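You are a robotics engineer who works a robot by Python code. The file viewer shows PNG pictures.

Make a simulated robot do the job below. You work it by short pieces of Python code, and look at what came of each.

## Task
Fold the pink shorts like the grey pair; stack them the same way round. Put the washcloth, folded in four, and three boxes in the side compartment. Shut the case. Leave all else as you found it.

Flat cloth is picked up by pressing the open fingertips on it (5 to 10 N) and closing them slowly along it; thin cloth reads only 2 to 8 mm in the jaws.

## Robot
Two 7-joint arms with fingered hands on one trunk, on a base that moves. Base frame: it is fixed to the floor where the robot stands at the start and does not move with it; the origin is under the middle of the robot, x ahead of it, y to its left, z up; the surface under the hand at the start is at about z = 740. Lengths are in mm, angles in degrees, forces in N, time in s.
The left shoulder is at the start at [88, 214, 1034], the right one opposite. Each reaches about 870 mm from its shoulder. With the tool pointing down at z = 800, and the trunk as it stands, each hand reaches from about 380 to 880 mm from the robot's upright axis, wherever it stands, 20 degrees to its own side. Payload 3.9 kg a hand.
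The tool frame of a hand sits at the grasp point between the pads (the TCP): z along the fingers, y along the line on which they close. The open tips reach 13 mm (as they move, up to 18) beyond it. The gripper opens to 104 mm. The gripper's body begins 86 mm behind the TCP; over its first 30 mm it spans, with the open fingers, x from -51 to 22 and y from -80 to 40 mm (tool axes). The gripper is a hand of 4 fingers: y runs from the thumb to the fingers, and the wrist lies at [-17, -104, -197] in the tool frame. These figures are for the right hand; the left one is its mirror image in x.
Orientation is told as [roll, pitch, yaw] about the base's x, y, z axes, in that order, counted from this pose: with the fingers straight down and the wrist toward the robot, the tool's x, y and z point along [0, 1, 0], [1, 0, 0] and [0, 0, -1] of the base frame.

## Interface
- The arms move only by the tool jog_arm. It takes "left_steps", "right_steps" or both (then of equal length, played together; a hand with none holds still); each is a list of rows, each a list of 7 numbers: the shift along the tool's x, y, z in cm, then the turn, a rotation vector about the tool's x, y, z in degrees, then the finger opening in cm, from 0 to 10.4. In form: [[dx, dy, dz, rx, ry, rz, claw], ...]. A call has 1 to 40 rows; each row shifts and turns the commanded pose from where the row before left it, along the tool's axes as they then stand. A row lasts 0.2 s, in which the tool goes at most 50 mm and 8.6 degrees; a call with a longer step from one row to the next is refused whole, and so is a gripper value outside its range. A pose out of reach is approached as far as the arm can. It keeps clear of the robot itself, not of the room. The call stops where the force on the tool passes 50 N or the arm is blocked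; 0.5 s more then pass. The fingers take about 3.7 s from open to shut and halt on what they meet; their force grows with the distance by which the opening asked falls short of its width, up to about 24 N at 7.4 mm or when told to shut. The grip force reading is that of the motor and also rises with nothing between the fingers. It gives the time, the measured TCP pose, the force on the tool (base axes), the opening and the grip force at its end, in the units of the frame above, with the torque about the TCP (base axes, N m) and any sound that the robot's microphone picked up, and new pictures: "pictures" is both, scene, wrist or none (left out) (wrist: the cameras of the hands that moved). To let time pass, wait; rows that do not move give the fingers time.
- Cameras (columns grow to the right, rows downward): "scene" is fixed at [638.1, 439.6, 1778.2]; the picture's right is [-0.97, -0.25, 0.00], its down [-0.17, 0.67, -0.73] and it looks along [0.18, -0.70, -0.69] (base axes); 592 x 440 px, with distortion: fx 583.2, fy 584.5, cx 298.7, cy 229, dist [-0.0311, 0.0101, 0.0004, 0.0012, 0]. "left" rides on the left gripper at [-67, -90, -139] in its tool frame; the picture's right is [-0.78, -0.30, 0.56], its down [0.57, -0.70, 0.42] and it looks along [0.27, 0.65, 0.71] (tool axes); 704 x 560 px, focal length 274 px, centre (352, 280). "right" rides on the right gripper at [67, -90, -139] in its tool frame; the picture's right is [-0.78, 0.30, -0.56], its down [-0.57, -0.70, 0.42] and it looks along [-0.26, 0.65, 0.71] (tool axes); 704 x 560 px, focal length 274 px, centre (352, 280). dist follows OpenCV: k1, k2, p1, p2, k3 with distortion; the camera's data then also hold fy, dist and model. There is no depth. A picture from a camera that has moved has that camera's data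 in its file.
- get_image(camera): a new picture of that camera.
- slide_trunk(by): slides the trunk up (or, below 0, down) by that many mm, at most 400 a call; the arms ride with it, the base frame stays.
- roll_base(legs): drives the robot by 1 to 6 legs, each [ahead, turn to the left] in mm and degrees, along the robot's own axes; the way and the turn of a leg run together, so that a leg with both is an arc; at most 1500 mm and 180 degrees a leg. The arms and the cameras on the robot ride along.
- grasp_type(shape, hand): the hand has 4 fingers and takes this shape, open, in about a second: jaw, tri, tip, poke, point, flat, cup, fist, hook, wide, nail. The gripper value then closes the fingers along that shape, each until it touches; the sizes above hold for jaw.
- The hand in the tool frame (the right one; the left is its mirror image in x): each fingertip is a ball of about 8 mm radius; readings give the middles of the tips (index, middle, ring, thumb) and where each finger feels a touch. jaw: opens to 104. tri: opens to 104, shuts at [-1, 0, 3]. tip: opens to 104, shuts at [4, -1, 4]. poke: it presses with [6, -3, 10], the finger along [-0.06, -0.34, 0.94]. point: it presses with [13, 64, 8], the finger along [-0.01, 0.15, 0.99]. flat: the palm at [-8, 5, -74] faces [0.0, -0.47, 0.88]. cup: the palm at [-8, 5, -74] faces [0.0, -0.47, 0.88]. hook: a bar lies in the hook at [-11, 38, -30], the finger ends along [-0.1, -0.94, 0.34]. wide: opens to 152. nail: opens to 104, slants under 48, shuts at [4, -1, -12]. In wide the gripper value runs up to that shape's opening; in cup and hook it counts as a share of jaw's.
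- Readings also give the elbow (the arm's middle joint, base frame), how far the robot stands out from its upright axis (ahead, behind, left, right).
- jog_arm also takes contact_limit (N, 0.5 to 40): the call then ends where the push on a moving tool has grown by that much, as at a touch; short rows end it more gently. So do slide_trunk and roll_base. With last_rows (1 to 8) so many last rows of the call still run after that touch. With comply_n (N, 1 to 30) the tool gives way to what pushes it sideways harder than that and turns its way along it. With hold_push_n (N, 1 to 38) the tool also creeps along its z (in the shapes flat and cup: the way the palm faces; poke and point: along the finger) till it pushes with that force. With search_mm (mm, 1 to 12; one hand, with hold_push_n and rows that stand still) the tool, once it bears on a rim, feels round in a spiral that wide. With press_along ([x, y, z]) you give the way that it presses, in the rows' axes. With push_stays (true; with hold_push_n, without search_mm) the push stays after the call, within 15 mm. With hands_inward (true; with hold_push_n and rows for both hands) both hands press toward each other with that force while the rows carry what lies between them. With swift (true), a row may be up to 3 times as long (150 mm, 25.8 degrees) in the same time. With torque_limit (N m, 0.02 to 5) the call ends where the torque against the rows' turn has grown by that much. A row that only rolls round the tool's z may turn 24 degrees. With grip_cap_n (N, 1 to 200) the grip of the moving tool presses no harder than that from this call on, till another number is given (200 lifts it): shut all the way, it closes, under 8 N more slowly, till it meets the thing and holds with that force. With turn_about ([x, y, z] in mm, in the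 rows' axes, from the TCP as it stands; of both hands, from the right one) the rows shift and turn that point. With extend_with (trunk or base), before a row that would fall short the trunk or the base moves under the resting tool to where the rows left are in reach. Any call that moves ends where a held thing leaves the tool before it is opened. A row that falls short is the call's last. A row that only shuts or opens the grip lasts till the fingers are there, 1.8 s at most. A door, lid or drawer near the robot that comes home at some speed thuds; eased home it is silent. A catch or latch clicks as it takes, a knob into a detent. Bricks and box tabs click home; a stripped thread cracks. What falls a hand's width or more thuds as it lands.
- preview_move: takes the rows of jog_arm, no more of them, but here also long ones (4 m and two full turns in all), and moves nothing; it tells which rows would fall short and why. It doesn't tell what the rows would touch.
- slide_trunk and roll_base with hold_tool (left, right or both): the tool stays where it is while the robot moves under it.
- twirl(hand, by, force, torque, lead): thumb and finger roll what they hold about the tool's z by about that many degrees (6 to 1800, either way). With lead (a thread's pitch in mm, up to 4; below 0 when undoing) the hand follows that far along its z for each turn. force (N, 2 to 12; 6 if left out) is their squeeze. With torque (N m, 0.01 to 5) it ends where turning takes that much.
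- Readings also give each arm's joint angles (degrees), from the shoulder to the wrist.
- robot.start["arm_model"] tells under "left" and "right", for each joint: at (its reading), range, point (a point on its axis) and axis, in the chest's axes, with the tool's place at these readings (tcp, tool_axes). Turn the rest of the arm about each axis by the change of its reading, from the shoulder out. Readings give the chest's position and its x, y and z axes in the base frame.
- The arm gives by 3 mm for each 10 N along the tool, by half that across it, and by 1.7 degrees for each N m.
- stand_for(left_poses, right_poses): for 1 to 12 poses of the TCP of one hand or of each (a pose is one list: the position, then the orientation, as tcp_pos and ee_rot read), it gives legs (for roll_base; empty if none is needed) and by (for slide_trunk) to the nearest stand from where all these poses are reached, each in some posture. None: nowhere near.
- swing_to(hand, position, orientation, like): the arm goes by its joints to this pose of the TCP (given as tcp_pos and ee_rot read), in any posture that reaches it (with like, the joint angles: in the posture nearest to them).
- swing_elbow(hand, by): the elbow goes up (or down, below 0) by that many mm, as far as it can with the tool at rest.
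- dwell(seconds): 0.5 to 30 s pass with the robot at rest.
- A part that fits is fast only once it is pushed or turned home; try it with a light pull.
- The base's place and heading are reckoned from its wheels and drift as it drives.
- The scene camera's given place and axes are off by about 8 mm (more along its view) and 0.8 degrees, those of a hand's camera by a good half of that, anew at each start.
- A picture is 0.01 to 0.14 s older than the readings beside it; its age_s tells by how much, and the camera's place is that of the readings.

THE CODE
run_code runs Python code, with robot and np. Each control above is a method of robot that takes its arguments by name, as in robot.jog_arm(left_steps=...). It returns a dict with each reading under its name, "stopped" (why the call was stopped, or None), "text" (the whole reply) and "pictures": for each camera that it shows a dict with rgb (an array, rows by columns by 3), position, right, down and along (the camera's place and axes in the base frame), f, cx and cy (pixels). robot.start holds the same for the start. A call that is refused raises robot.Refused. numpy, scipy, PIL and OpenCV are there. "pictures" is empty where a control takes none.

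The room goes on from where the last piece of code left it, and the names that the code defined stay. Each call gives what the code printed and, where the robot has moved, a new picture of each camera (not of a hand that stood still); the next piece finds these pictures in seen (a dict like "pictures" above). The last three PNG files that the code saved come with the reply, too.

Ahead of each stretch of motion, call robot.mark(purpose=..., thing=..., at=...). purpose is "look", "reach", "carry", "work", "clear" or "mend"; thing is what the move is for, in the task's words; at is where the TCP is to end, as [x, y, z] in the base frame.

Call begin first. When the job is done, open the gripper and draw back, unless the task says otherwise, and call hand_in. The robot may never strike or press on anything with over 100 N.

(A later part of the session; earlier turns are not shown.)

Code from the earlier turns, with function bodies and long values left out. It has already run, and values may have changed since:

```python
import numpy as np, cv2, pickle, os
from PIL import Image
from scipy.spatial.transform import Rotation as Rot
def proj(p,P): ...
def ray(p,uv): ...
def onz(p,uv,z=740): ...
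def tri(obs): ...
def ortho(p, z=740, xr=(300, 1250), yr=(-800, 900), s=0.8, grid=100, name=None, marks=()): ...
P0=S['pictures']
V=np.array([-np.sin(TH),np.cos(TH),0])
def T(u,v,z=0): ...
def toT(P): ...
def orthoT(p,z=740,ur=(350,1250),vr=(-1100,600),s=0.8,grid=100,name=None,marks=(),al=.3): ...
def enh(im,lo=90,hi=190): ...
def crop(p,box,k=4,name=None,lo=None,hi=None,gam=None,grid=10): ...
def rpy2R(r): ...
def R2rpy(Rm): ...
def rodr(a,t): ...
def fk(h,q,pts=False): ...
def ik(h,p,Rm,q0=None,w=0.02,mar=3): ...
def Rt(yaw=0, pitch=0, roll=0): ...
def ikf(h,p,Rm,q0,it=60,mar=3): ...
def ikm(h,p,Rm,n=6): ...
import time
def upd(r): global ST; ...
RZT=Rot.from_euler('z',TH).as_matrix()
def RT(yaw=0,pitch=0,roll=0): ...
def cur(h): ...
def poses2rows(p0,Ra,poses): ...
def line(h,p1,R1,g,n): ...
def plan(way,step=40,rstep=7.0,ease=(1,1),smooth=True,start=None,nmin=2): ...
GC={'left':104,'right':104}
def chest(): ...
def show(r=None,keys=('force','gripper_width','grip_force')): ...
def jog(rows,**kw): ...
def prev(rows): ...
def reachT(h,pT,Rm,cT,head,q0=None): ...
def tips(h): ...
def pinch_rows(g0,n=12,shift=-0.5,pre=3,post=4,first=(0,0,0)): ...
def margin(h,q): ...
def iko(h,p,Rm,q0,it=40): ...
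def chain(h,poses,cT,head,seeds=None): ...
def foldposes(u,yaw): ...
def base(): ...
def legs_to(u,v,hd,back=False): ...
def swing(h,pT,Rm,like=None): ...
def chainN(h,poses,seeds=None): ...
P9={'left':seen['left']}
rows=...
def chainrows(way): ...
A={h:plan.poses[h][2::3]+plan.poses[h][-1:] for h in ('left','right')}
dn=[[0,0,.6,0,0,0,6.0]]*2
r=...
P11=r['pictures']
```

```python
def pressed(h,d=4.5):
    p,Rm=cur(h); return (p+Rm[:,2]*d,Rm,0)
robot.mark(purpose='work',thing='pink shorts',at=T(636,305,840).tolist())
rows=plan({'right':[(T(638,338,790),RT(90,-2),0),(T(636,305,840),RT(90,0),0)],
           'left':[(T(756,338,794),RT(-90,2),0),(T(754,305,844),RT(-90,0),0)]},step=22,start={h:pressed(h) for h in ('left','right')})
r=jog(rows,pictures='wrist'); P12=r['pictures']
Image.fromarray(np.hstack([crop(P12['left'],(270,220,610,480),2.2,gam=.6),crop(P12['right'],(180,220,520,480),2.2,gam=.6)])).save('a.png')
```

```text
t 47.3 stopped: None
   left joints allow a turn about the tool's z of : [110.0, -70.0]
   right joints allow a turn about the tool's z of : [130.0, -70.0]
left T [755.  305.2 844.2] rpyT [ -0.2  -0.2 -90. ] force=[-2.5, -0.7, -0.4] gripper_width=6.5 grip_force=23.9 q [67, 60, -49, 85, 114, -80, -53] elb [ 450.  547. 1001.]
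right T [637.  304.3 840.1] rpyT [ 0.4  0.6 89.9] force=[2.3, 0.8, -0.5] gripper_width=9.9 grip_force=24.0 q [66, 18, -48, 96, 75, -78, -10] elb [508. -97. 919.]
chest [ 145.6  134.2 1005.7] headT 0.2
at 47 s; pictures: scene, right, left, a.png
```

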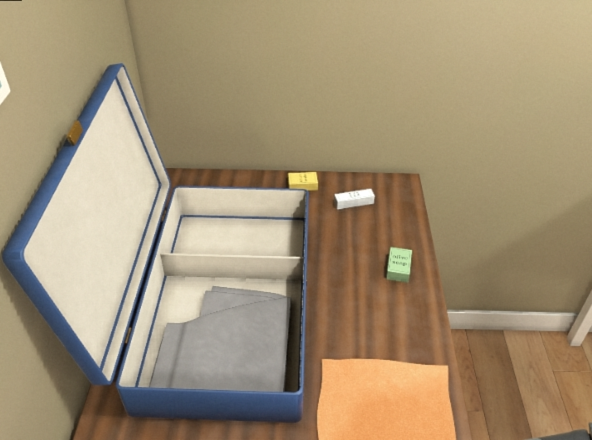

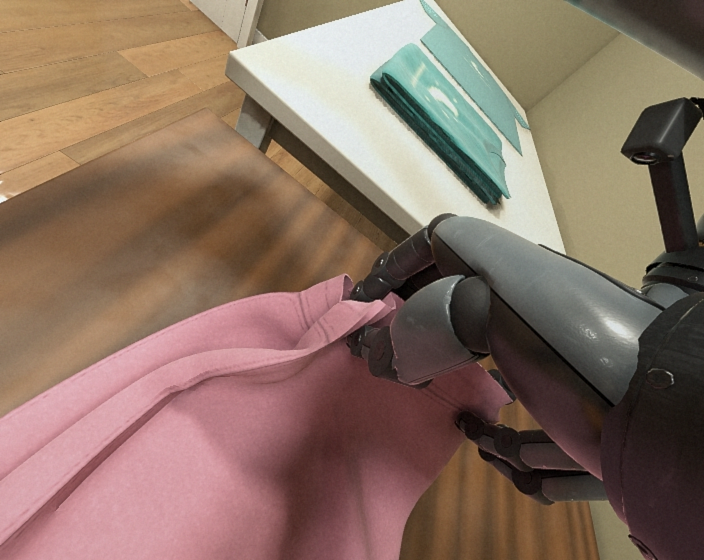

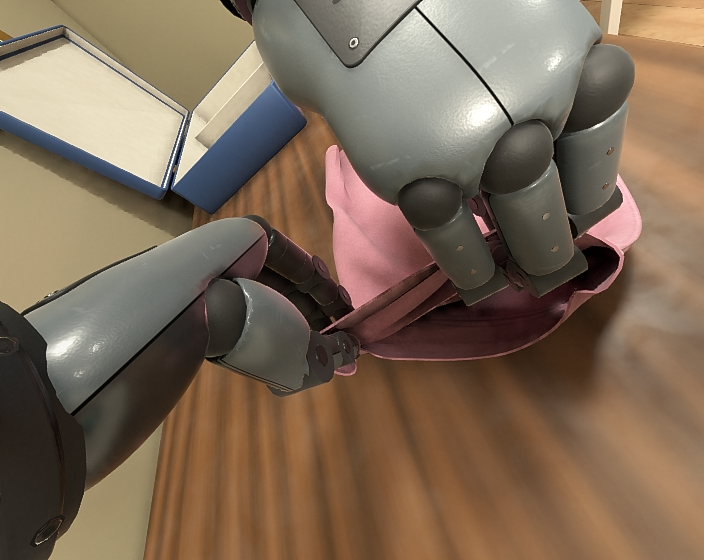

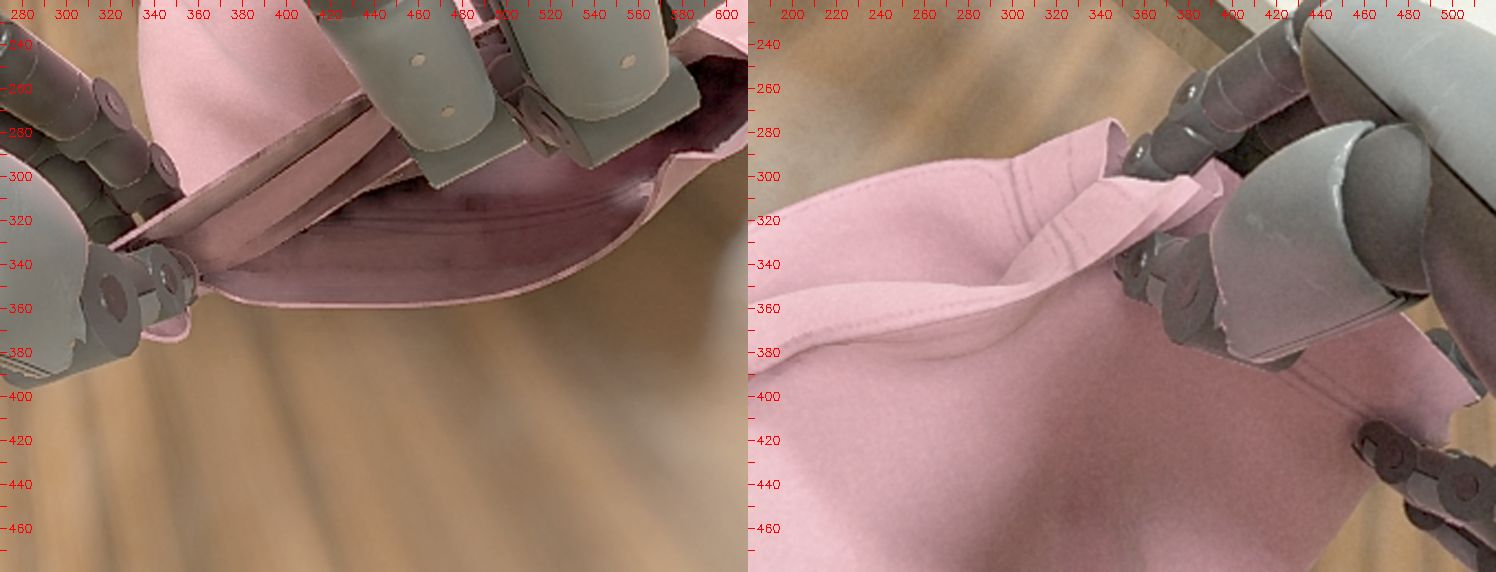

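```python
robot.mark(purpose='work',thing='pink shorts',at=T(612,-82,780).tolist())
rows=plan({'right':[(T(633,230,900),RT(90,3),0),(T(626,120,922),RT(89,8),0),(T(618,0,868),RT(88,14),0),(T(612,-80,782),RT(87,18),0)],
           'left':[(T(748,229,904),RT(-90,-3),0),(T(741,117,926),RT(-91,-8),0),(T(733,-6,872),RT(-92,-14),0),(T(727,-88,786),RT(-93,-18),0)]},step=28)
r=prev(rows)
if 'every row' in r['text']:
    r=jog(rows,pictures='wrist'); P13=r['pictures']
    Image.fromarray(np.hstack([orthoT({**P13[k],'rgb':enh(P13[k]['rgb'],0,255)},z=745,ur=(400,850),vr=(-250,250),s=1.4,grid=50,al=.15) for k in ('left','right')])).save('a.png')
```

```text
19 rows; left hand would fall short: row 18, 19 (row 18: the arm would meet the robot's body; short by 12.0 mm and 0.0 degrees; no clear posture reaches the last pose from here; it does with the base 100.0 mm ahead and 0.0 to the left and the trunk moved by -150.0; with extend_with the robot looks for a place from which the rows are in reach)
left fingertips at the last pose, as now bent (base frame): [[723.0, 67.0, 778.0], [741.0, 71.0, 778.0], [759.0, 78.0, 782.0], [727.0, 84.0, 785.0]]
right fingertips at the last pose, as now bent (base frame): [[604.0, 73.0, 782.0], [623.0, 76.0, 783.0], [642.0, 75.0, 783.0], [615.0, 59.0, 782.0]]
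at 47 s; pictures: scene
```

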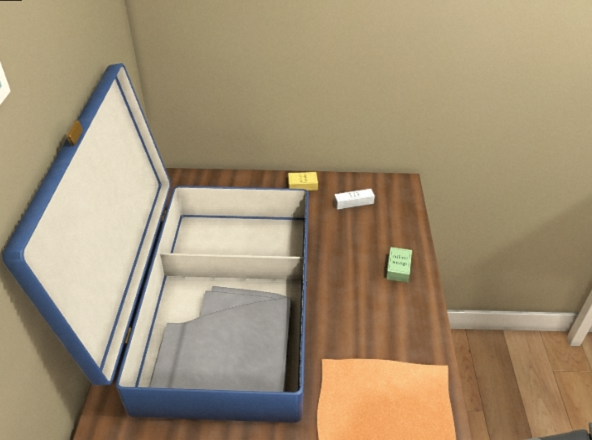

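```python
for pl_,pr_ in ((-6,10),(0,5)):
    rows=plan({'right':[(T(633,230,900),RT(90,1),0),(T(626,120,922),RT(89,pr_*.4),0),(T(618,0,868),RT(88,pr_*.7),0),(T(612,-80,780),RT(87,pr_),0)],
           'left':[(T(748,229,904),RT(-90,0),0),(T(741,117,926),RT(-91,pl_*.4),0),(T(733,-6,872),RT(-92,pl_*.7),0),(T(727,-88,784),RT(-92,pl_),0)]},step=28)
    r=prev(rows)
    if 'every row' in r['text']: break
if 'every row' in r['text']:
    r=jog(rows,pictures='wrist'); P13=r['pictures']
    Image.fromarray(np.hstack([orthoT({**P13[k],'rgb':enh(P13[k]['rgb'],0,255)},z=745,ur=(400,850),vr=(-250,250),s=1.4,grid=50,al=.15) for k in ('left','right')])).save('a.png')
```

```text
19 rows; every row is in reach
left fingertips at the last pose, as now bent (base frame): [[723.0, 66.0, 778.0], [742.0, 70.0, 778.0], [759.0, 78.0, 781.0], [727.0, 84.0, 782.0]]
right fingertips at the last pose, as now bent (base frame): [[604.0, 73.0, 778.0], [623.0, 76.0, 779.0], [642.0, 75.0, 780.0], [614.0, 59.0, 780.0]]
t 51.6 stopped: None
   left joints allow a turn about the tool's z of : [10.0, -70.0]
   right joints allow a turn about the tool's z of : [130.0, -70.0]
left T [727.9 -87.8 781.9] rpyT [  0.1   6.1 -91.9] force=[-1.7, 0.4, 0.2] gripper_width=6.1 grip_force=24.2 q [89, 2, -66, 49, 97, -65, -33] elb [ 508.  254. 1001.]
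right T [611.9 -79.3 778.5] rpyT [ 0.1 -9.9 87.3] force=[1.0, 0.1, 0.4] gripper_width=9.7 grip_force=24.3 q [13, 54, -1, 119, 101, -87, -48] elb [ 302. -318.  848.]
chest [ 145.6  133.8 1005.7] headT 0.2
at 52 s; pictures: scene, right, left, a.png
```

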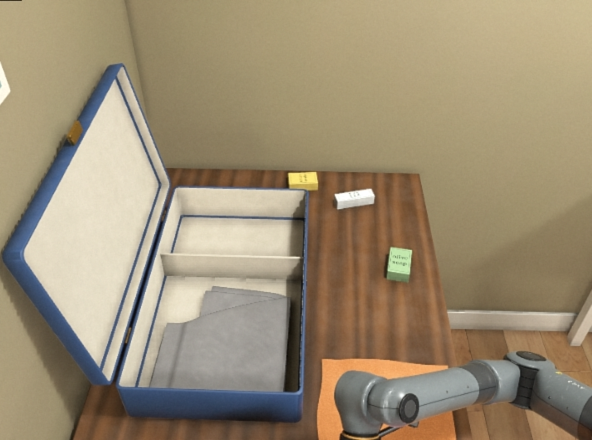

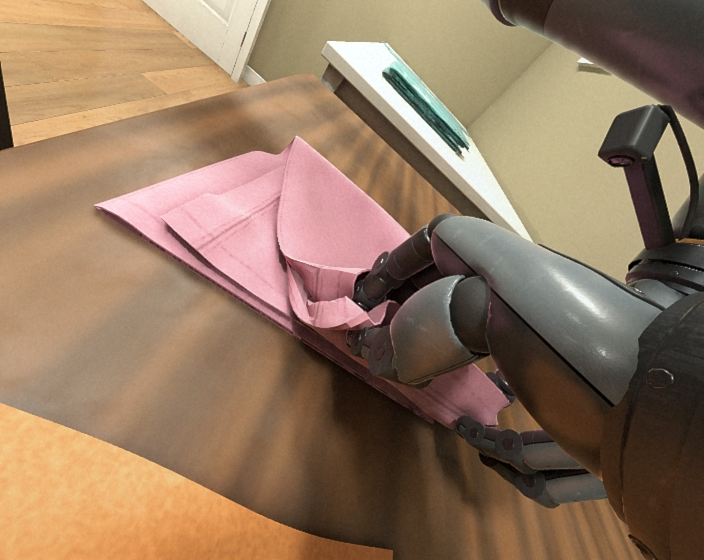

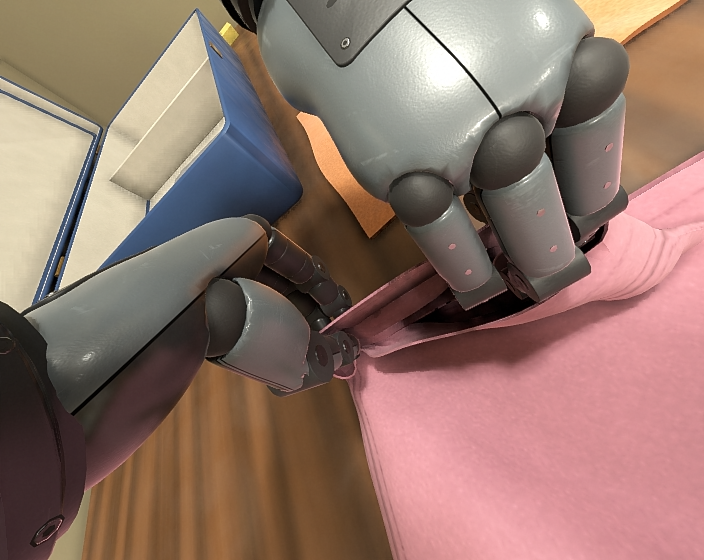

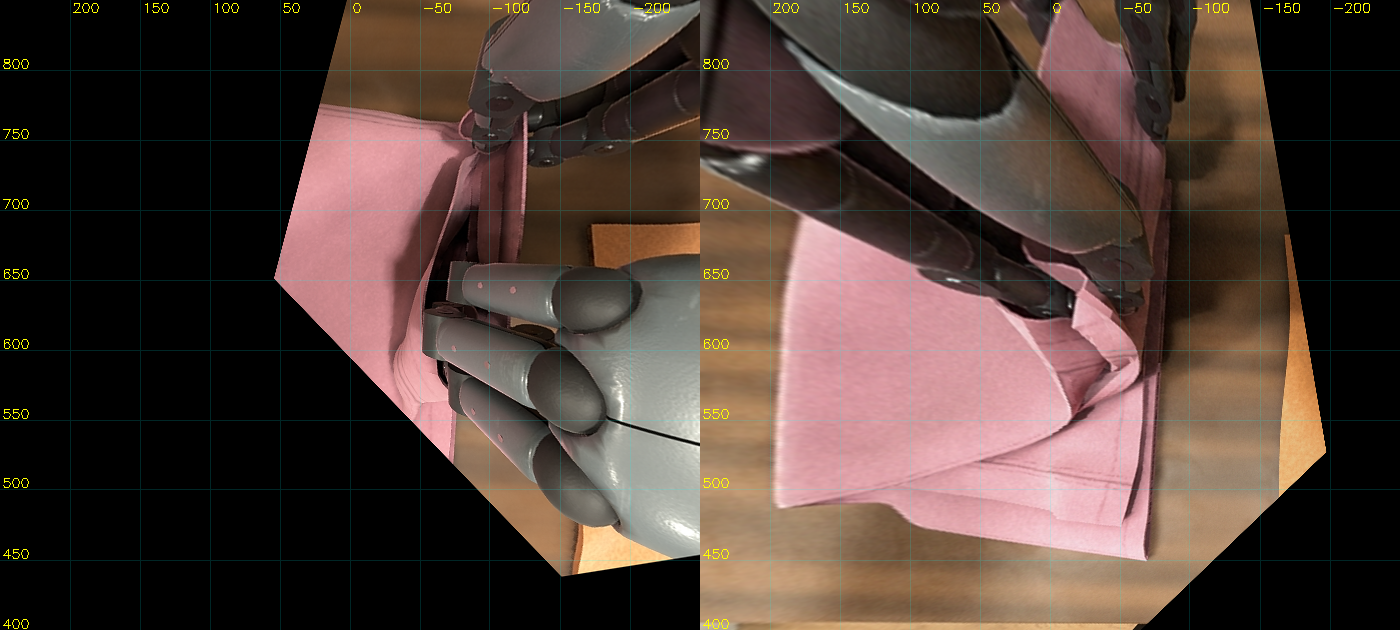

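```python
t0=time.time()
sR=[[60,60,-60,80,60,-60,50],[60,60,-60,120,10,-90,100],[10,10,-50,120,-40,-90,60]]
sL=[[60,40,-52,90,103,-63,-46]]
for su,sv,hd in [(145,134,0),(145,134,-25),(45,134,0),(45,134,-25),(20,180,-30),(20,260,-35)]:
  for cz in (1005,1130):
    c=(su,sv,cz)
    a=[chain('right',[((540,110,755),RT(y,8))],c,hd,sR)[0] for y in (-20,-40,-60,-80)]
    b=chain('left',[((720,110,755),RT(-90,8))],c,hd,sL)[0]
    print(c,hd,np.round(a,0),round(b),round(time.time()-t0))
```

```text
(145, 134, 1005) 0 [14.  7. -2. -7.] 52 0
(145, 134, 1130) 0 [28. 17.  7. -2.] 56 0
(145, 134, 1005) -25 [17. 21. 11. -1.] 28 1
(145, 134, 1130) -25 [24. 18. 10.  1.] 38 1
(45, 134, 1005) 0 [15. 21. 10. -1.] 44 1
(45, 134, 1130) 0 [26. 18. 10.  2.] 0 1
(45, 134, 1005) -25 [31. 29. 20. 12.] 50 1
(45, 134, 1130) -25 [28. 22. 13.  3.] 55 2
(20, 180, 1005) -30 [34. 30. 21. 11.] 49 2
(20, 180, 1130) -30 [29. 22. 12.  1.] 56 2
(20, 260, 1005) -35 [37. 31. 27. 18.] 53 2
(20, 260, 1130) -35 [34. 28. 20.  9.] 60 2
at 52 s; pictures: none, as the robot has not moved
```

```python
pl,Rl=cur('left');pr,Rr=cur('right')
robot.mark(purpose='clear',thing='pink shorts',at=T(610,-135,860).tolist())
rows=plan({'right':[(T(612,-92,775),Rr,35),(T(612,-112,772),RT(87,6),62),(T(612,-150,776),RT(87,3),80),(T(612,-160,810),RT(84,0),80),(T(612,-135,860),RT(75,0),80)],
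           'left':[(T(728,-90,783),Rl,35),(T(730,-88,790),RT(-92,-3),60),(T(735,-80,815),RT(-91,0),80),(T(742,-50,860),RT(-89,0),80),(T(750,0,900),RT(-85,0),80)]},step=30,ease=(0,1))
r=prev(rows)
if 'every row' in r['text']:
    r=jog(rows,pictures='wrist'); P14=r['pictures']
    Image.fromarray(np.hstack([orthoT({**P14[k],'rgb':enh(P14[k]['rgb'],0,255)},z=748,ur=(400,850),vr=(-250,250),s=1.4,grid=50,al=.15) for k in ('left','right')])).save('a.png')
```

```text
16 rows; every row is in reach
left fingertips at the last pose, as now bent (base frame): [[727.0, 155.0, 898.0], [745.0, 161.0, 898.0], [761.0, 172.0, 899.0], [729.0, 174.0, 900.0]]
right fingertips at the last pose, as now bent (base frame): [[619.0, 20.0, 856.0], [638.0, 19.0, 858.0], [657.0, 14.0, 860.0], [626.0, 4.0, 861.0]]
t 55.4 stopped: None
   left joints allow a turn about the tool's z of : [30.0, -140.0]
   right joints allow a turn about the tool's z of : [180.0, -150.0]
left T [ 7.508e+02 -2.000e-01  9.004e+02] rpyT [ -0.2   0.1 -85. ] force=[-0.1, -0.1, 0.0] gripper_width=80.1 grip_force=0.0 q [89, 25, -60, 71, 101, -69, -23] elb [ 525.  363. 1037.]
right T [ 612.1 -135.2  860.2] rpyT [-0.2 -0.5 75. ] force=[0.4, -0.1, 0.1] gripper_width=81.3 grip_force=0.1 q [15, 64, 8, 122, 102, -92, -33] elb [ 303. -346.  898.]
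chest [ 145.6  133.8 1004.9] headT 0.2
at 55 s; pictures: scene, right, left, a.png
```

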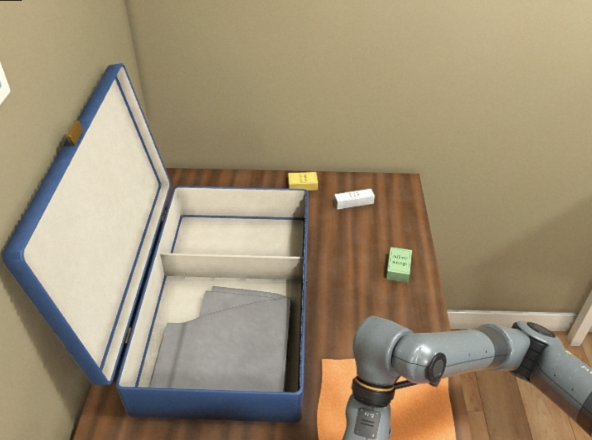

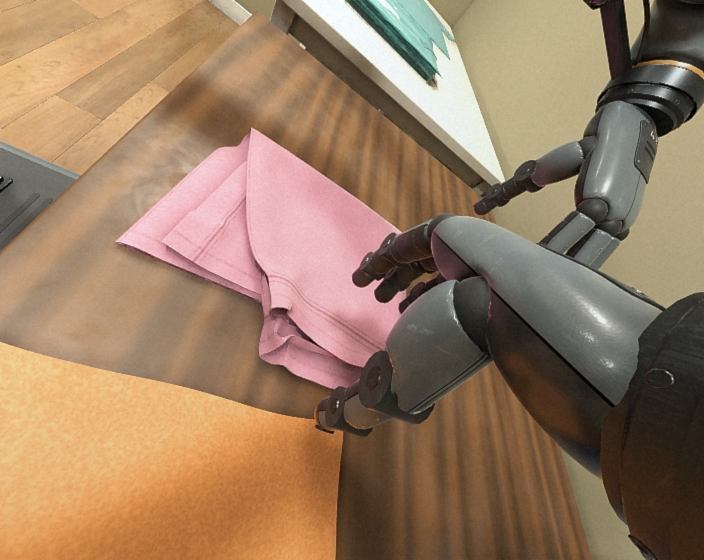

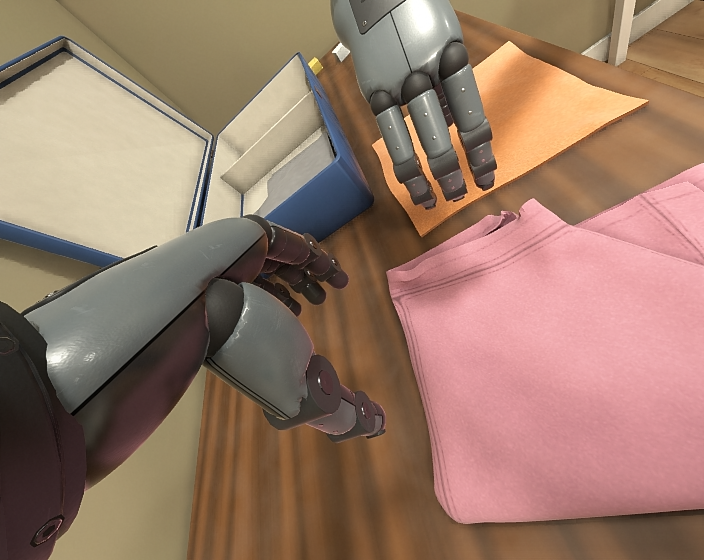

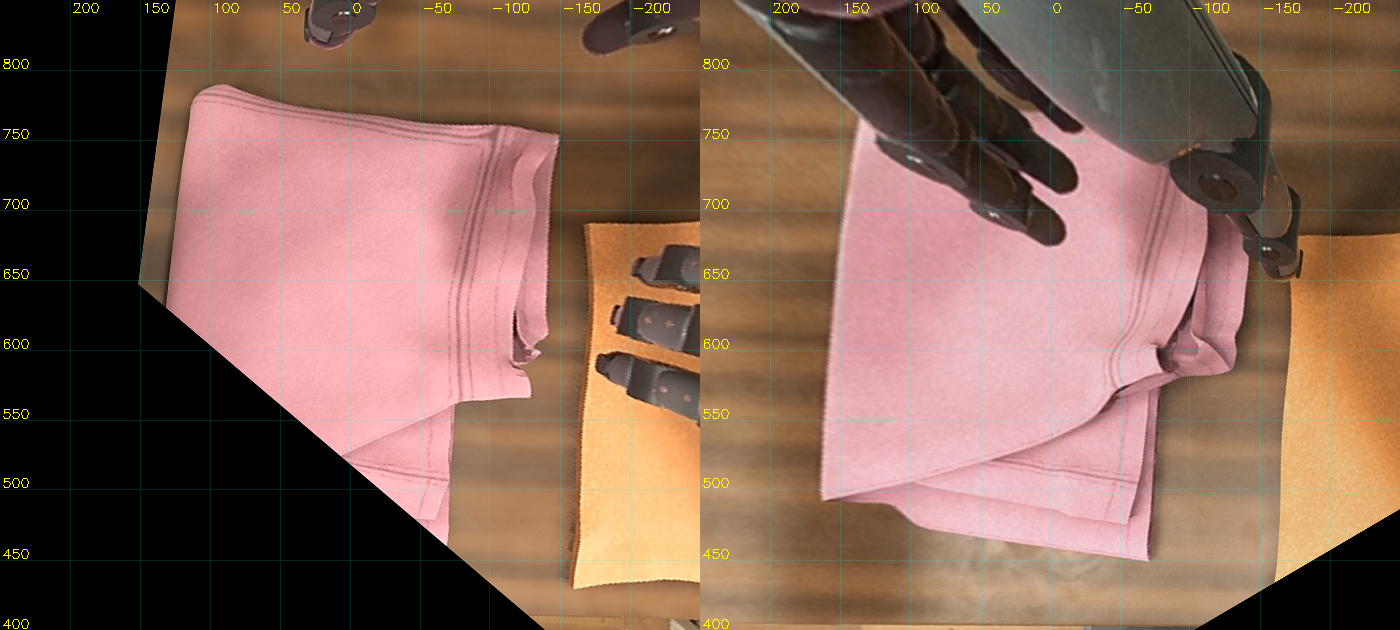

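```python
def hyp(pT,Rm,stand):
    """pose that now has the same place to the chest as (pT,Rm) would have from the stand (u,v,head,chest z)"""
    c,Rc=chest(); Rs=Rot.from_euler('z',stand[2]+13,degrees=True).as_matrix(); cs=T(stand[0],stand[1],stand[3])
    Rc=Rot.from_euler('z',np.arctan2(Rc[1,0],Rc[0,0])).as_matrix()
    return c+Rc@Rs.T@(T(*pT)-cs), Rc@Rs.T@Rm
def tryseq(seq):
    """seq: list of (stand,{hand:(pT,R)})"""
    hs=list(seq[0][1]); way={h:[(*hyp(*d[h],st),GC[h]) for st,d in seq] for h in hs}
    t=robot.preview_move(**chainrows(way))['text']
    return ' | '.join(l[:150] for l in t.split('\n') if 'fingertips' not in l)
for st in [(100,250,0,1005),(100,250,0,1100),(100,300,-10,1005),(100,300,-10,1100),(90,200,0,1080),(60,330,-20,1050),(110,160,10,1080)]:
  for yr in (-75,-55):
    seq=[(st,{'left':((740,150,900),RT(-96)),'right':((580,110,880),RT(10))}),
         (st,{'left':((728,122,850),RT(-96,9)),'right':((557,140,850),RT(yr,9))}),
         (st,{'left':((728,100,760),RT(-96,9)),'right':((557,120,760),RT(yr,9))}),
         (st,{'left':((728,60,900),RT(-96,0)),'right':((557,80,900),RT(yr,0))})]
    print(st,yr,tryseq(seq))
```

```text
(100, 250, 0, 1005) -75 every row is in reach
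(100, 250, 0, 1005) -55 every row is in reach
(100, 250, 0, 1100) -75 every row is in reach
(100, 250, 0, 1100) -55 every row is in reach
(100, 300, -10, 1005) -75 every row is in reach
(100, 300, -10, 1005) -55 every row is in reach
(100, 300, -10, 1100) -75 every row is in reach
(100, 300, -10, 1100) -55 every row is in reach
(90, 200, 0, 1080) -75 right hand would fall short: row 3 (row 3: the arm would meet the robot's body; short by 3.0 mm and 0.0 degrees; another posture of the arm reaches th
(90, 200, 0, 1080) -55 every row is in reach
(60, 330, -20, 1050) -75 every row is in reach
(60, 330, -20, 1050) -55 every row is in reach
(110, 160, 10, 1080) -75 left hand would fall short: row 3 (row 3: the arm would meet the other arm; short by 23.0 mm and 0.0 degrees; another posture of the arm reaches the l | right hand would fall short: row 2, 3, 4 (row 2: joint 6, 7 at its end (1 is at the shoulder); short by 8.0 mm and 13.0 degrees; another posture of th
(110, 160, 10, 1080) -55 every row is in reach
at 55 s; pictures: scene
```

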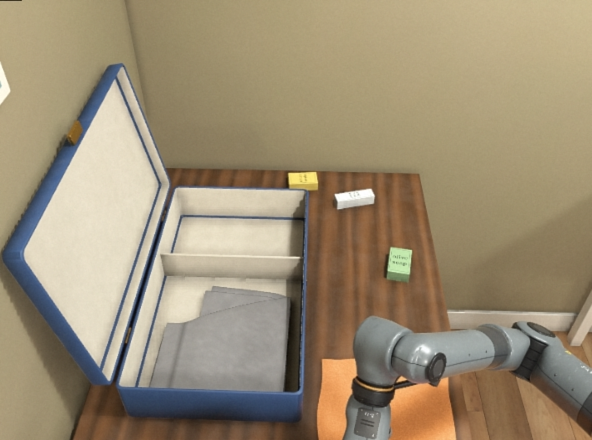

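```python
for st in [(145,134,0,1005),(145,134,0,1100),(145,134,-15,1005),(145,134,-15,1100),(85,134,0,1005),(85,134,0,1080),(66,144,-15,1005),(66,144,-15,1080),(29,163,-28,1005),(29,163,-28,1080)]:
  for yr in (-72,-60):
    seq=[(st,{'left':((740,150,900),RT(-96)),'right':((580,110,880),RT(10))}),
         (st,{'left':((728,122,850),RT(-96,9)),'right':((557,140,850),RT(yr,9))}),
         (st,{'left':((728,100,760),RT(-96,9)),'right':((557,120,760),RT(yr,9))}),
         (st,{'left':((728,40,900),RT(-96,0)),'right':((557,60,900),RT(yr,0))})]
    print(st,yr,tryseq(seq))
```

```text
(145, 134, 0, 1005) -72 right hand would fall short: row 3 (row 3: the arm would meet the robot's body; short by 15.0 mm and 0.0 degrees; another posture of the arm reaches t
(145, 134, 0, 1005) -60 every row is in reach
(145, 134, 0, 1100) -72 right hand would fall short: row 2, 3, 4 (row 2: joint 6, 7 at its end (1 is at the shoulder); short by 8.0 mm and 11.0 degrees; another posture of th
(145, 134, 0, 1100) -60 right hand would fall short: row 3 (row 3: joint 6, 7 at its end (1 is at the shoulder); short by 69.0 mm and 1.0 degrees; another posture of the arm 
(145, 134, -15, 1005) -72 every row is in reach
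(145, 134, -15, 1005) -60 every row is in reach
(145, 134, -15, 1100) -72 every row is in reach
(145, 134, -15, 1100) -60 every row is in reach
(85, 134, 0, 1005) -72 every row is in reach
(85, 134, 0, 1005) -60 every row is in reach
(85, 134, 0, 1080) -72 every row is in reach
(85, 134, 0, 1080) -60 every row is in reach
(66, 144, -15, 1005) -72 every row is in reach
(66, 144, -15, 1005) -60 every row is in reach
(66, 144, -15, 1080) -72 every row is in reach
(66, 144, -15, 1080) -60 every row is in reach
(29, 163, -28, 1005) -72 right hand would fall short: row 2, 3 (row 2: the arm would meet the robot's body; short by 5.0 mm and 8.0 degrees; the last pose is in reach with the
(29, 163, -28, 1005) -60 every row is in reach
(29, 163, -28, 1080) -72 right hand would fall short: row 2, 3 (row 2: the arm would meet the robot's body; short by 5.0 mm and 8.0 degrees; the last pose is in reach with the
(29, 163, -28, 1080) -60 every row is in reach
at 55 s; pictures: scene
```

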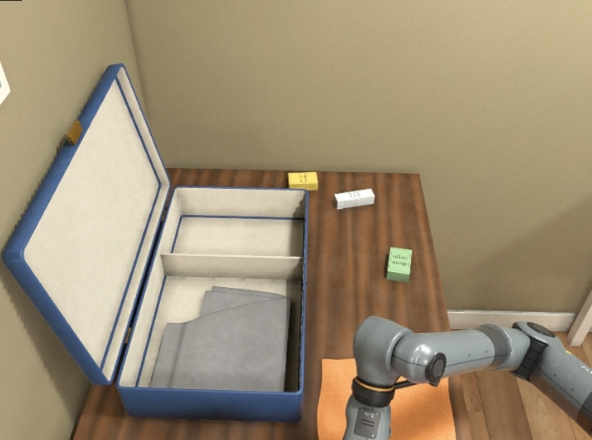

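```python
for p,uv in ((P13['right'],(12,145)),(P13['right'],(1,62)),(P9['left'],(700,80)),(P14['right'],(78,178)),(P14['right'],(0,143))):
    print(toT(p['position']).round(0),[toT(onz(p,uv,z)).round(0).tolist() for z in (700,600,450,300,200)])
stA=(95,140,-14,1005)
def pair(c,yaw,z,pit,sep=172,dy=22):
    d=np.array([-np.sin(np.radians(yaw)),np.cos(np.radians(yaw))])*sep/2
    return {'left':((c[0]+d[0],c[1]+d[1],z),RT(yaw,0)@RT(0).T@RT(0,pit)),'right':((c[0]-d[0],c[1]-d[1],z),RT(yaw,0)@RT(0).T@Rot.from_rotvec(-V*np.radians(pit)).as_matrix()@RT(dy))}
for stB in [(240,-280,-25,1005),(200,-330,-15,1005),(200,-250,-25,1005),(200,-330,-15,1080),(170,-380,-10,1005)]:
    seq=[(stA,{'left':((740,150,900),RT(-96)),'right':((580,110,880),RT(10))}),
         (stA,{'left':((728,122,850),RT(-96,9)),'right':((557,140,850),RT(-74,9))}),
         (stA,{'left':((728,90,760),RT(-96,9)),'right':((557,110,760),RT(-74,9))}),
         (stA,pair((640,20),-96,940,0)),(stA,pair((680,-40),-50,1090,0)),
         (stB,pair((900,-452),0,1100,15)),(stB,pair((1005,-452),0,1010,30)),(stB,pair((920,-452),0,900,15)),(stB,pair((812,-452),0,785,-5))]
    print(stB,tryseq(seq))
```

```text
[ 540. -188.  900.] [[363.0, -26.0, 700.0], [275.0, 55.0, 600.0], [143.0, 177.0, 450.0], [11.0, 299.0, 300.0], [-77.0, 380.0, 200.0]]
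[ 540. -188.  900.] [[295.0, 39.0, 700.0], [172.0, 153.0, 600.0], [-11.0, 323.0, 450.0], [-195.0, 494.0, 300.0], [-318.0, 607.0, 200.0]]
[ 696.  486. 1000.] [[364.0, 232.0, 700.0], [254.0, 148.0, 600.0], [88.0, 21.0, 450.0], [-78.0, -106.0, 300.0], [-189.0, -190.0, 200.0]]
[ 523. -205.  999.] [[379.0, 7.0, 700.0], [331.0, 78.0, 600.0], [259.0, 184.0, 450.0], [187.0, 290.0, 300.0], [139.0, 361.0, 200.0]]
[ 523. -205.  999.] [[323.0, 8.0, 700.0], [255.0, 80.0, 600.0], [155.0, 187.0, 450.0], [54.0, 294.0, 300.0], [-13.0, 366.0, 200.0]]
(240, -280, -25, 1005) every row is in reach
(200, -330, -15, 1005) every row is in reach
(200, -250, -25, 1005) right hand would fall short: row 7 (row 7: the arm is stretched; short by 35.0 mm and 4.0 degrees; the last pose is in reach with the trunk moved by 1
(200, -330, -15, 1080) every row is in reach
(170, -380, -10, 1005) every row is in reach
at 55 s; pictures: scene
```

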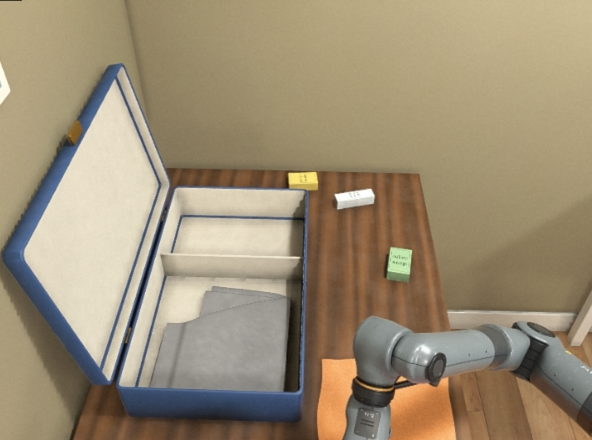

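```python
robot.mark(purpose='reach',thing='pink shorts',at=T(557,115,765).tolist())
r=upd(robot.roll_base(legs=[[-50,-14]])); show(r)
GC['left']=GC['right']=80
def off(p,yaw,d): return (p[0]+d*np.cos(np.radians(yaw)),p[1]+d*np.sin(np.radians(yaw)))
gL=off((728,122),-96,29); gR=off((557,141),-74,27)
rows=plan({'left':[(T(715,10,905),RT(-97,3),76),(T(730,95,870),RT(-96,7),72),(T(*gL,792),RT(-96,9),70)],
           'right':[(T(545,-70,880),RT(0,3),76),(T(552,90,860),RT(-62,7),72),(T(*gR,788),RT(-74,9),70)]},step=40)
r=prev(rows)
if 'every row' in r['text']:
    r=jog(rows,pictures='wrist'); P15=r['pictures']
    Image.fromarray(np.hstack([orthoT({**P15[k],'rgb':enh(P15[k]['rgb'],0,255)},z=748,ur=(420,840),vr=(-170,230),s=1.7,grid=50,al=.15,marks=np.vstack([tips('left'),tips('right')])) for k in ('left','right')])).save('a.png')
    print(tips('left').round(0),tips('right').round(0))
```

```text
t 57.2 stopped: None
left T [ 650.9 -136.1  900.2] rpyT [ -0.2   0.1 -99. ] force=[-0.2, 0.0, 0.1] gripper_width=80.1 grip_force=0.1 q [89, 25, -60, 71, 101, -69, -23] elb [ 519.  270. 1037.]
right T [ 483.2 -234.5  860. ] rpyT [-0.1 -0.4 60.6] force=[0.0, 0.2, 0.1] gripper_width=81.3 grip_force=0.1 q [15, 64, 8, 122, 102, -92, -32] elb [ 132. -364.  898.]
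chest [  96.   139.6 1004.6] headT -13.7
22 rows; every row is in reach
left fingertips at the last pose, as now bent (base frame): [[680.0, 206.0, 796.0], [702.0, 208.0, 796.0], [725.0, 211.0, 800.0], [680.0, 302.0, 782.0]]
right fingertips at the last pose, as now bent (base frame): [[556.0, 203.0, 792.0], [537.0, 192.0, 792.0], [516.0, 182.0, 795.0], [500.0, 281.0, 778.0]]
t 62.6 stopped: None
   left joints allow a turn about the tool's z of : [50.0, -30.0]
   right joints allow a turn about the tool's z of : [10.0, -130.0]
left T [724.5  93.  792.3] rpyT [  0.1  -9.1 -96.3] force=[-0.3, 0.1, -0.2] gripper_width=70.6 grip_force=0.1 q [60, 55, -50, 88, 111, -64, -47] elb [490. 457. 964.]
right T [563.7 114.6 788.4] rpyT [ -0.1  -9.1 -74. ] force=[0.3, 0.2, 0.0] gripper_width=71.7 grip_force=0.1 q [113, 10, -98, 97, 95, -104, 163] elb [ 408.  -63. 1116.]
chest [  95.7  139.8 1004.6] headT -13.8
[[709.  51. 795.]
 [731.  49. 795.]
 [753.  47. 799.]
 [729. 135. 783.]] [[586.  76. 791.]
 [565.  70. 792.]
 [544.  65. 795.]
 [552. 156. 778.]]
at 63 s; pictures: scene, right, left, a.png
```

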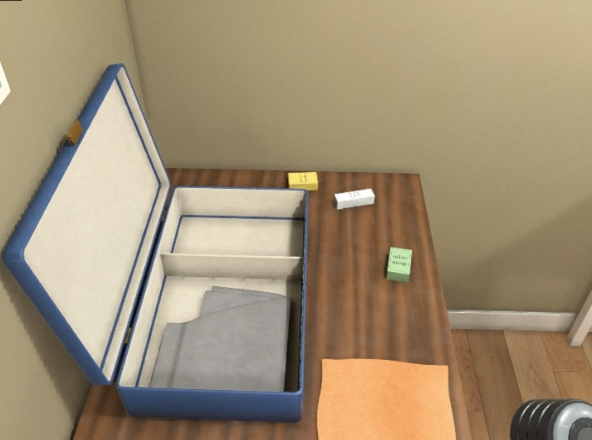

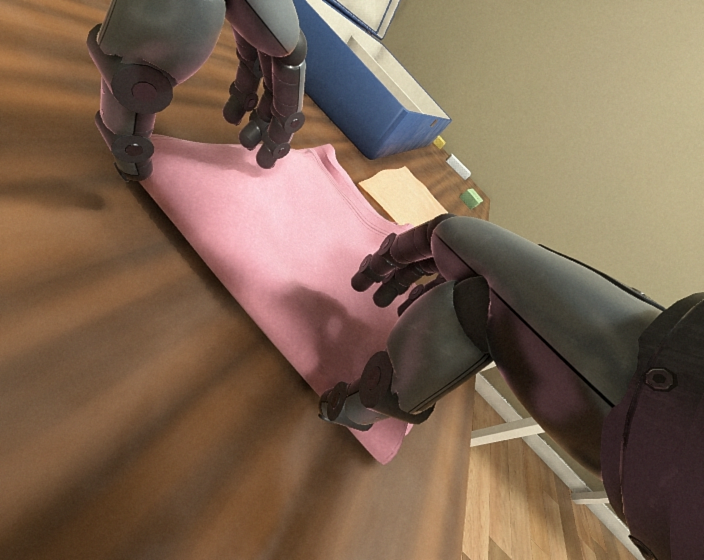

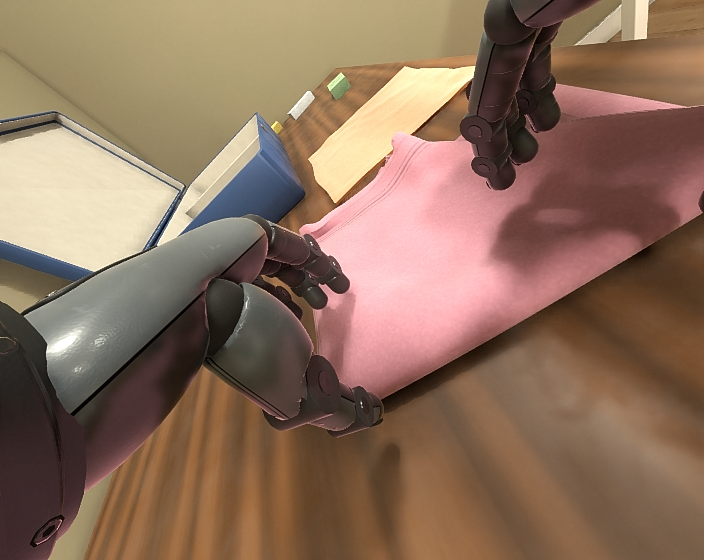

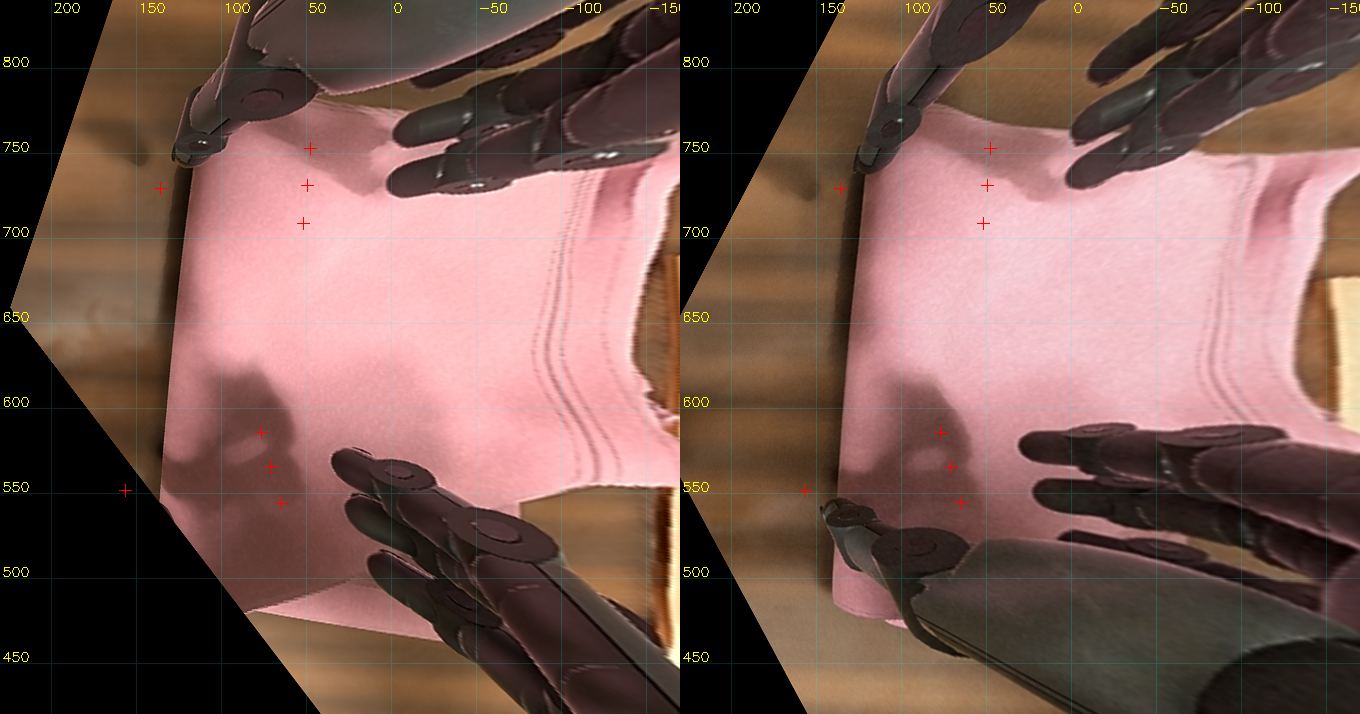

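```python
def down_rows(h,d,n,g):
    p,Rm=cur(h); v=Rm.T@np.array([0,0,-d])/10/n
    return [[*map(float,v),0,0,0,g/10]]*n
rows={'left_steps':down_rows('left',30,3,70)+pinch_rows(70,n=16,shift=.45,pre=3),'right_steps':down_rows('right',30,3,70)+pinch_rows(70,n=16,shift=.45,pre=3)}
r=prev(rows)
if 'every row' in r['text']:
    robot.mark(purpose='reach',thing='pink shorts',at=T(572,85,757).tolist())
    r=jog(rows,hold_push_n=8,pictures='wrist'); P16=r['pictures']
    print(tips('left').round(0),tips('right').round(0))
    Image.fromarray(np.hstack([crop(P16['left'],(270,220,510,480),3,gam=.6),crop(P16['right'],(220,220,460,480),3,gam=.6)])).save('a.png')
```

```text
27 rows; every row is in reach
left fingertips at the last pose, as now bent (base frame): [[683.0, 178.0, 770.0], [705.0, 181.0, 770.0], [727.0, 184.0, 774.0], [684.0, 265.0, 757.0]]
right fingertips at the last pose, as now bent (base frame): [[569.0, 179.0, 766.0], [550.0, 169.0, 766.0], [530.0, 158.0, 769.0], [518.0, 249.0, 753.0]]
t 68.2 stopped: None
   left_mean force : [-1.22, 2.85, 7.33]
   right_mean force : [-0.26, 2.81, 7.52]
   left joints allow a turn about the tool's z of : [50.0, -20.0]
   right joints allow a turn about the tool's z of : [10.0, -150.0]
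left T [721.1  60.5 758. ] rpyT [  0.4  -9.4 -96.2] force=[-1.5, 3.0, 8.0] gripper_width=16.2 grip_force=23.8 q [59, 49, -52, 85, 106, -60, -47] elb [496. 434. 944.]
right T [572.6  84.6 754.3] rpyT [  0.2  -9.3 -73.9] force=[0.0, 2.9, 7.5] gripper_width=16.5 grip_force=23.8 q [109, 13, -103, 99, 90, -101, 164] elb [ 413.  -82. 1100.]
chest [  93.9  140.9 1004.9] headT -13.8
[[711.  44. 757.]
 [730.  42. 757.]
 [751.  44. 759.]
 [721.  67. 756.]] [[585.  71. 753.]
 [567.  65. 754.]
 [546.  63. 755.]
 [574.  89. 754.]]
at 69 s; pictures: scene, right, left, a.png
```

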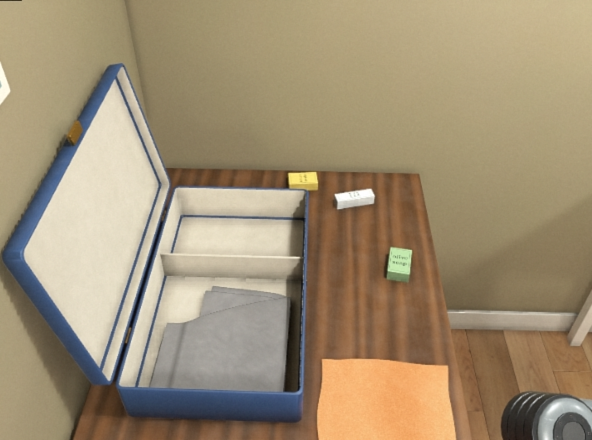

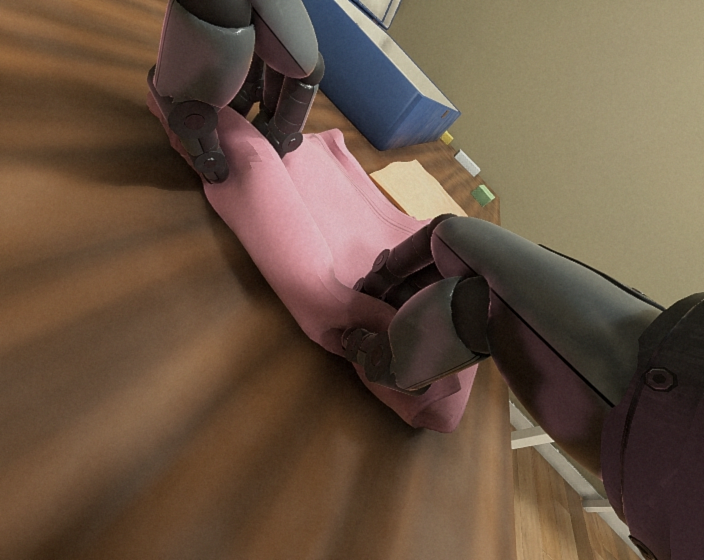

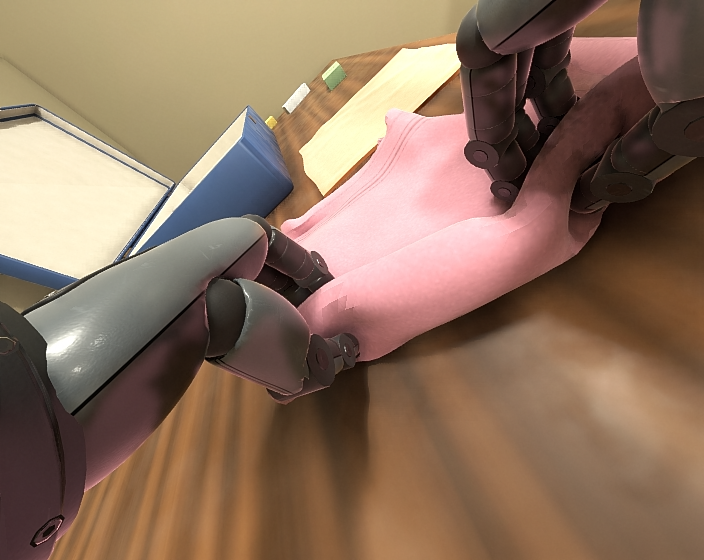

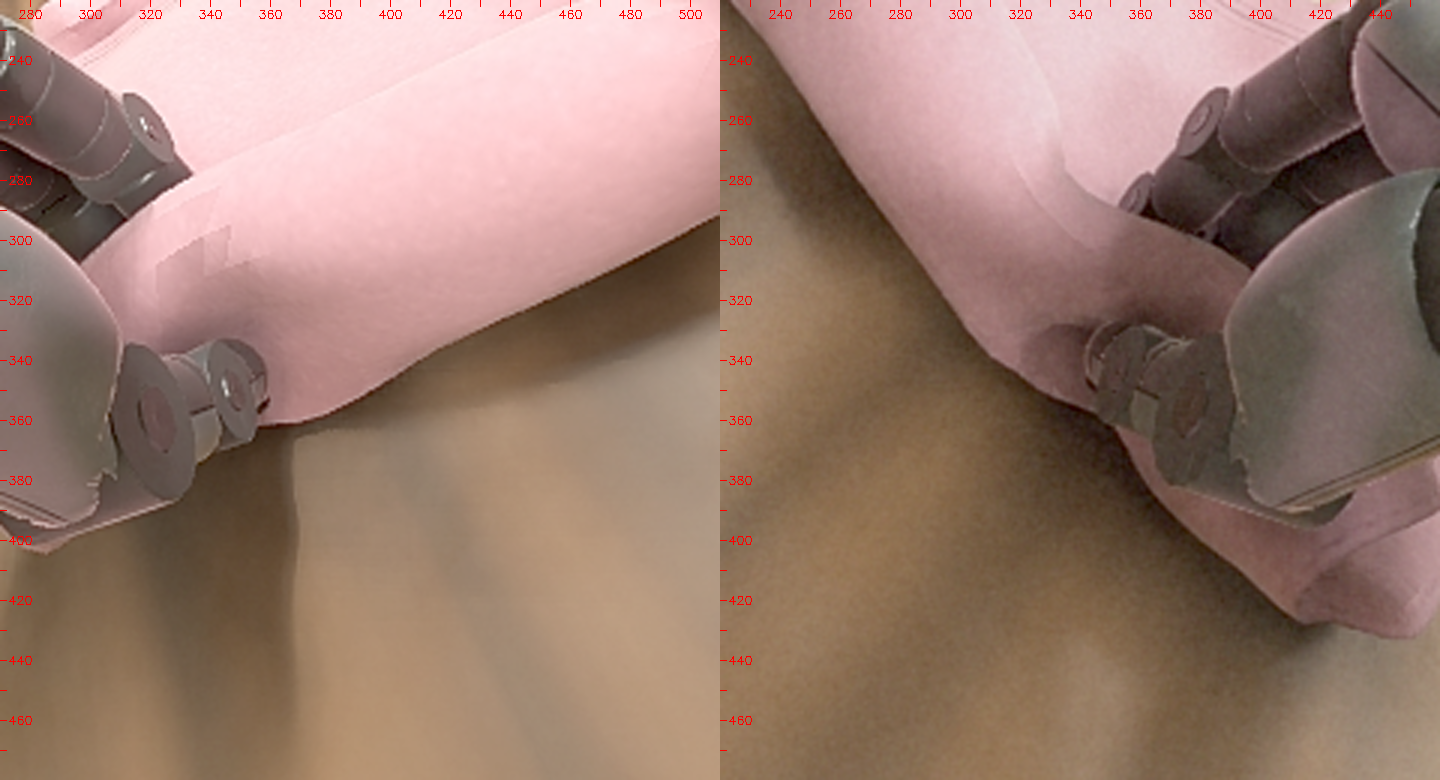

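```python
G0={h:cur(h) for h in ('left','right')}
C0=(G0['left'][0]+G0['right'][0])/2; GY=-96.5
def rigid(cT,yaw,pit=0):
    """both hands as one: centre cT, garment yaw, lean ahead (0 = upright)"""
    def M(y,p): return RZT@Rot.from_euler('z',y,degrees=True).as_matrix()@Rot.from_euler('y',-p,degrees=True).as_matrix()
    D=M(yaw,pit)@M(GY,9).T
    out={}
    for h in G0:
        d=D@(G0[h][0]-C0); out[h]=(T(*cT)+d,D@G0[h][1],0)
    return out
def rway(lst):
    ps=[rigid(*a) for a in lst]; return {h:[p[h] for p in ps] for h in ('left','right')}
print(toT(C0))
rows=plan(rway([((646,62,795),GY,7),((643,25,870),GY,3),((645,-30,975),GY+4,0)]),step=28,start={h:pressed(h) for h in G0})
r=prev(rows)
if 'every row' in r['text']:
    robot.mark(purpose='carry',thing='pink shorts',at=T(812,-530,780).tolist())
    r=jog(rows,pictures='wrist'); P17=r['pictures']
```

```text
[646.84891922  72.55010819 756.15      ]
11 rows; every row is in reach
left fingertips at the last pose, as now bent (base frame): [[707.0, 107.0, 971.0], [726.0, 110.0, 972.0], [745.0, 117.0, 974.0], [709.0, 131.0, 975.0]]
right fingertips at the last pose, as now bent (base frame): [[577.0, 95.0, 972.0], [562.0, 84.0, 970.0], [543.0, 76.0, 971.0], [561.0, 109.0, 975.0]]
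t 73.5 stopped: None
   left joints allow a turn about the tool's z of : [20.0, -10.0]
   right joints allow a turn about the tool's z of : [10.0, -240.0]
left T [721.7 -39.1 975.1] rpyT [  0.1  -0.1 -92.3] force=[-0.8, 0.1, -1.6] gripper_width=11.9 grip_force=24.6 q [91, 36, -53, 68, 104, -78, -26] elb [ 522.  320. 1065.]
right T [571.8 -25.8 973. ] rpyT [  3.5  -0.8 -70.4] force=[0.5, 0.5, -1.4] gripper_width=15.0 grip_force=24.0 q [126, 51, -94, 118, 99, -102, 142] elb [ 311. -223. 1218.]
chest [  95.8  139.6 1004.5] headT -13.8
at 74 s; pictures: scene, right, left
```

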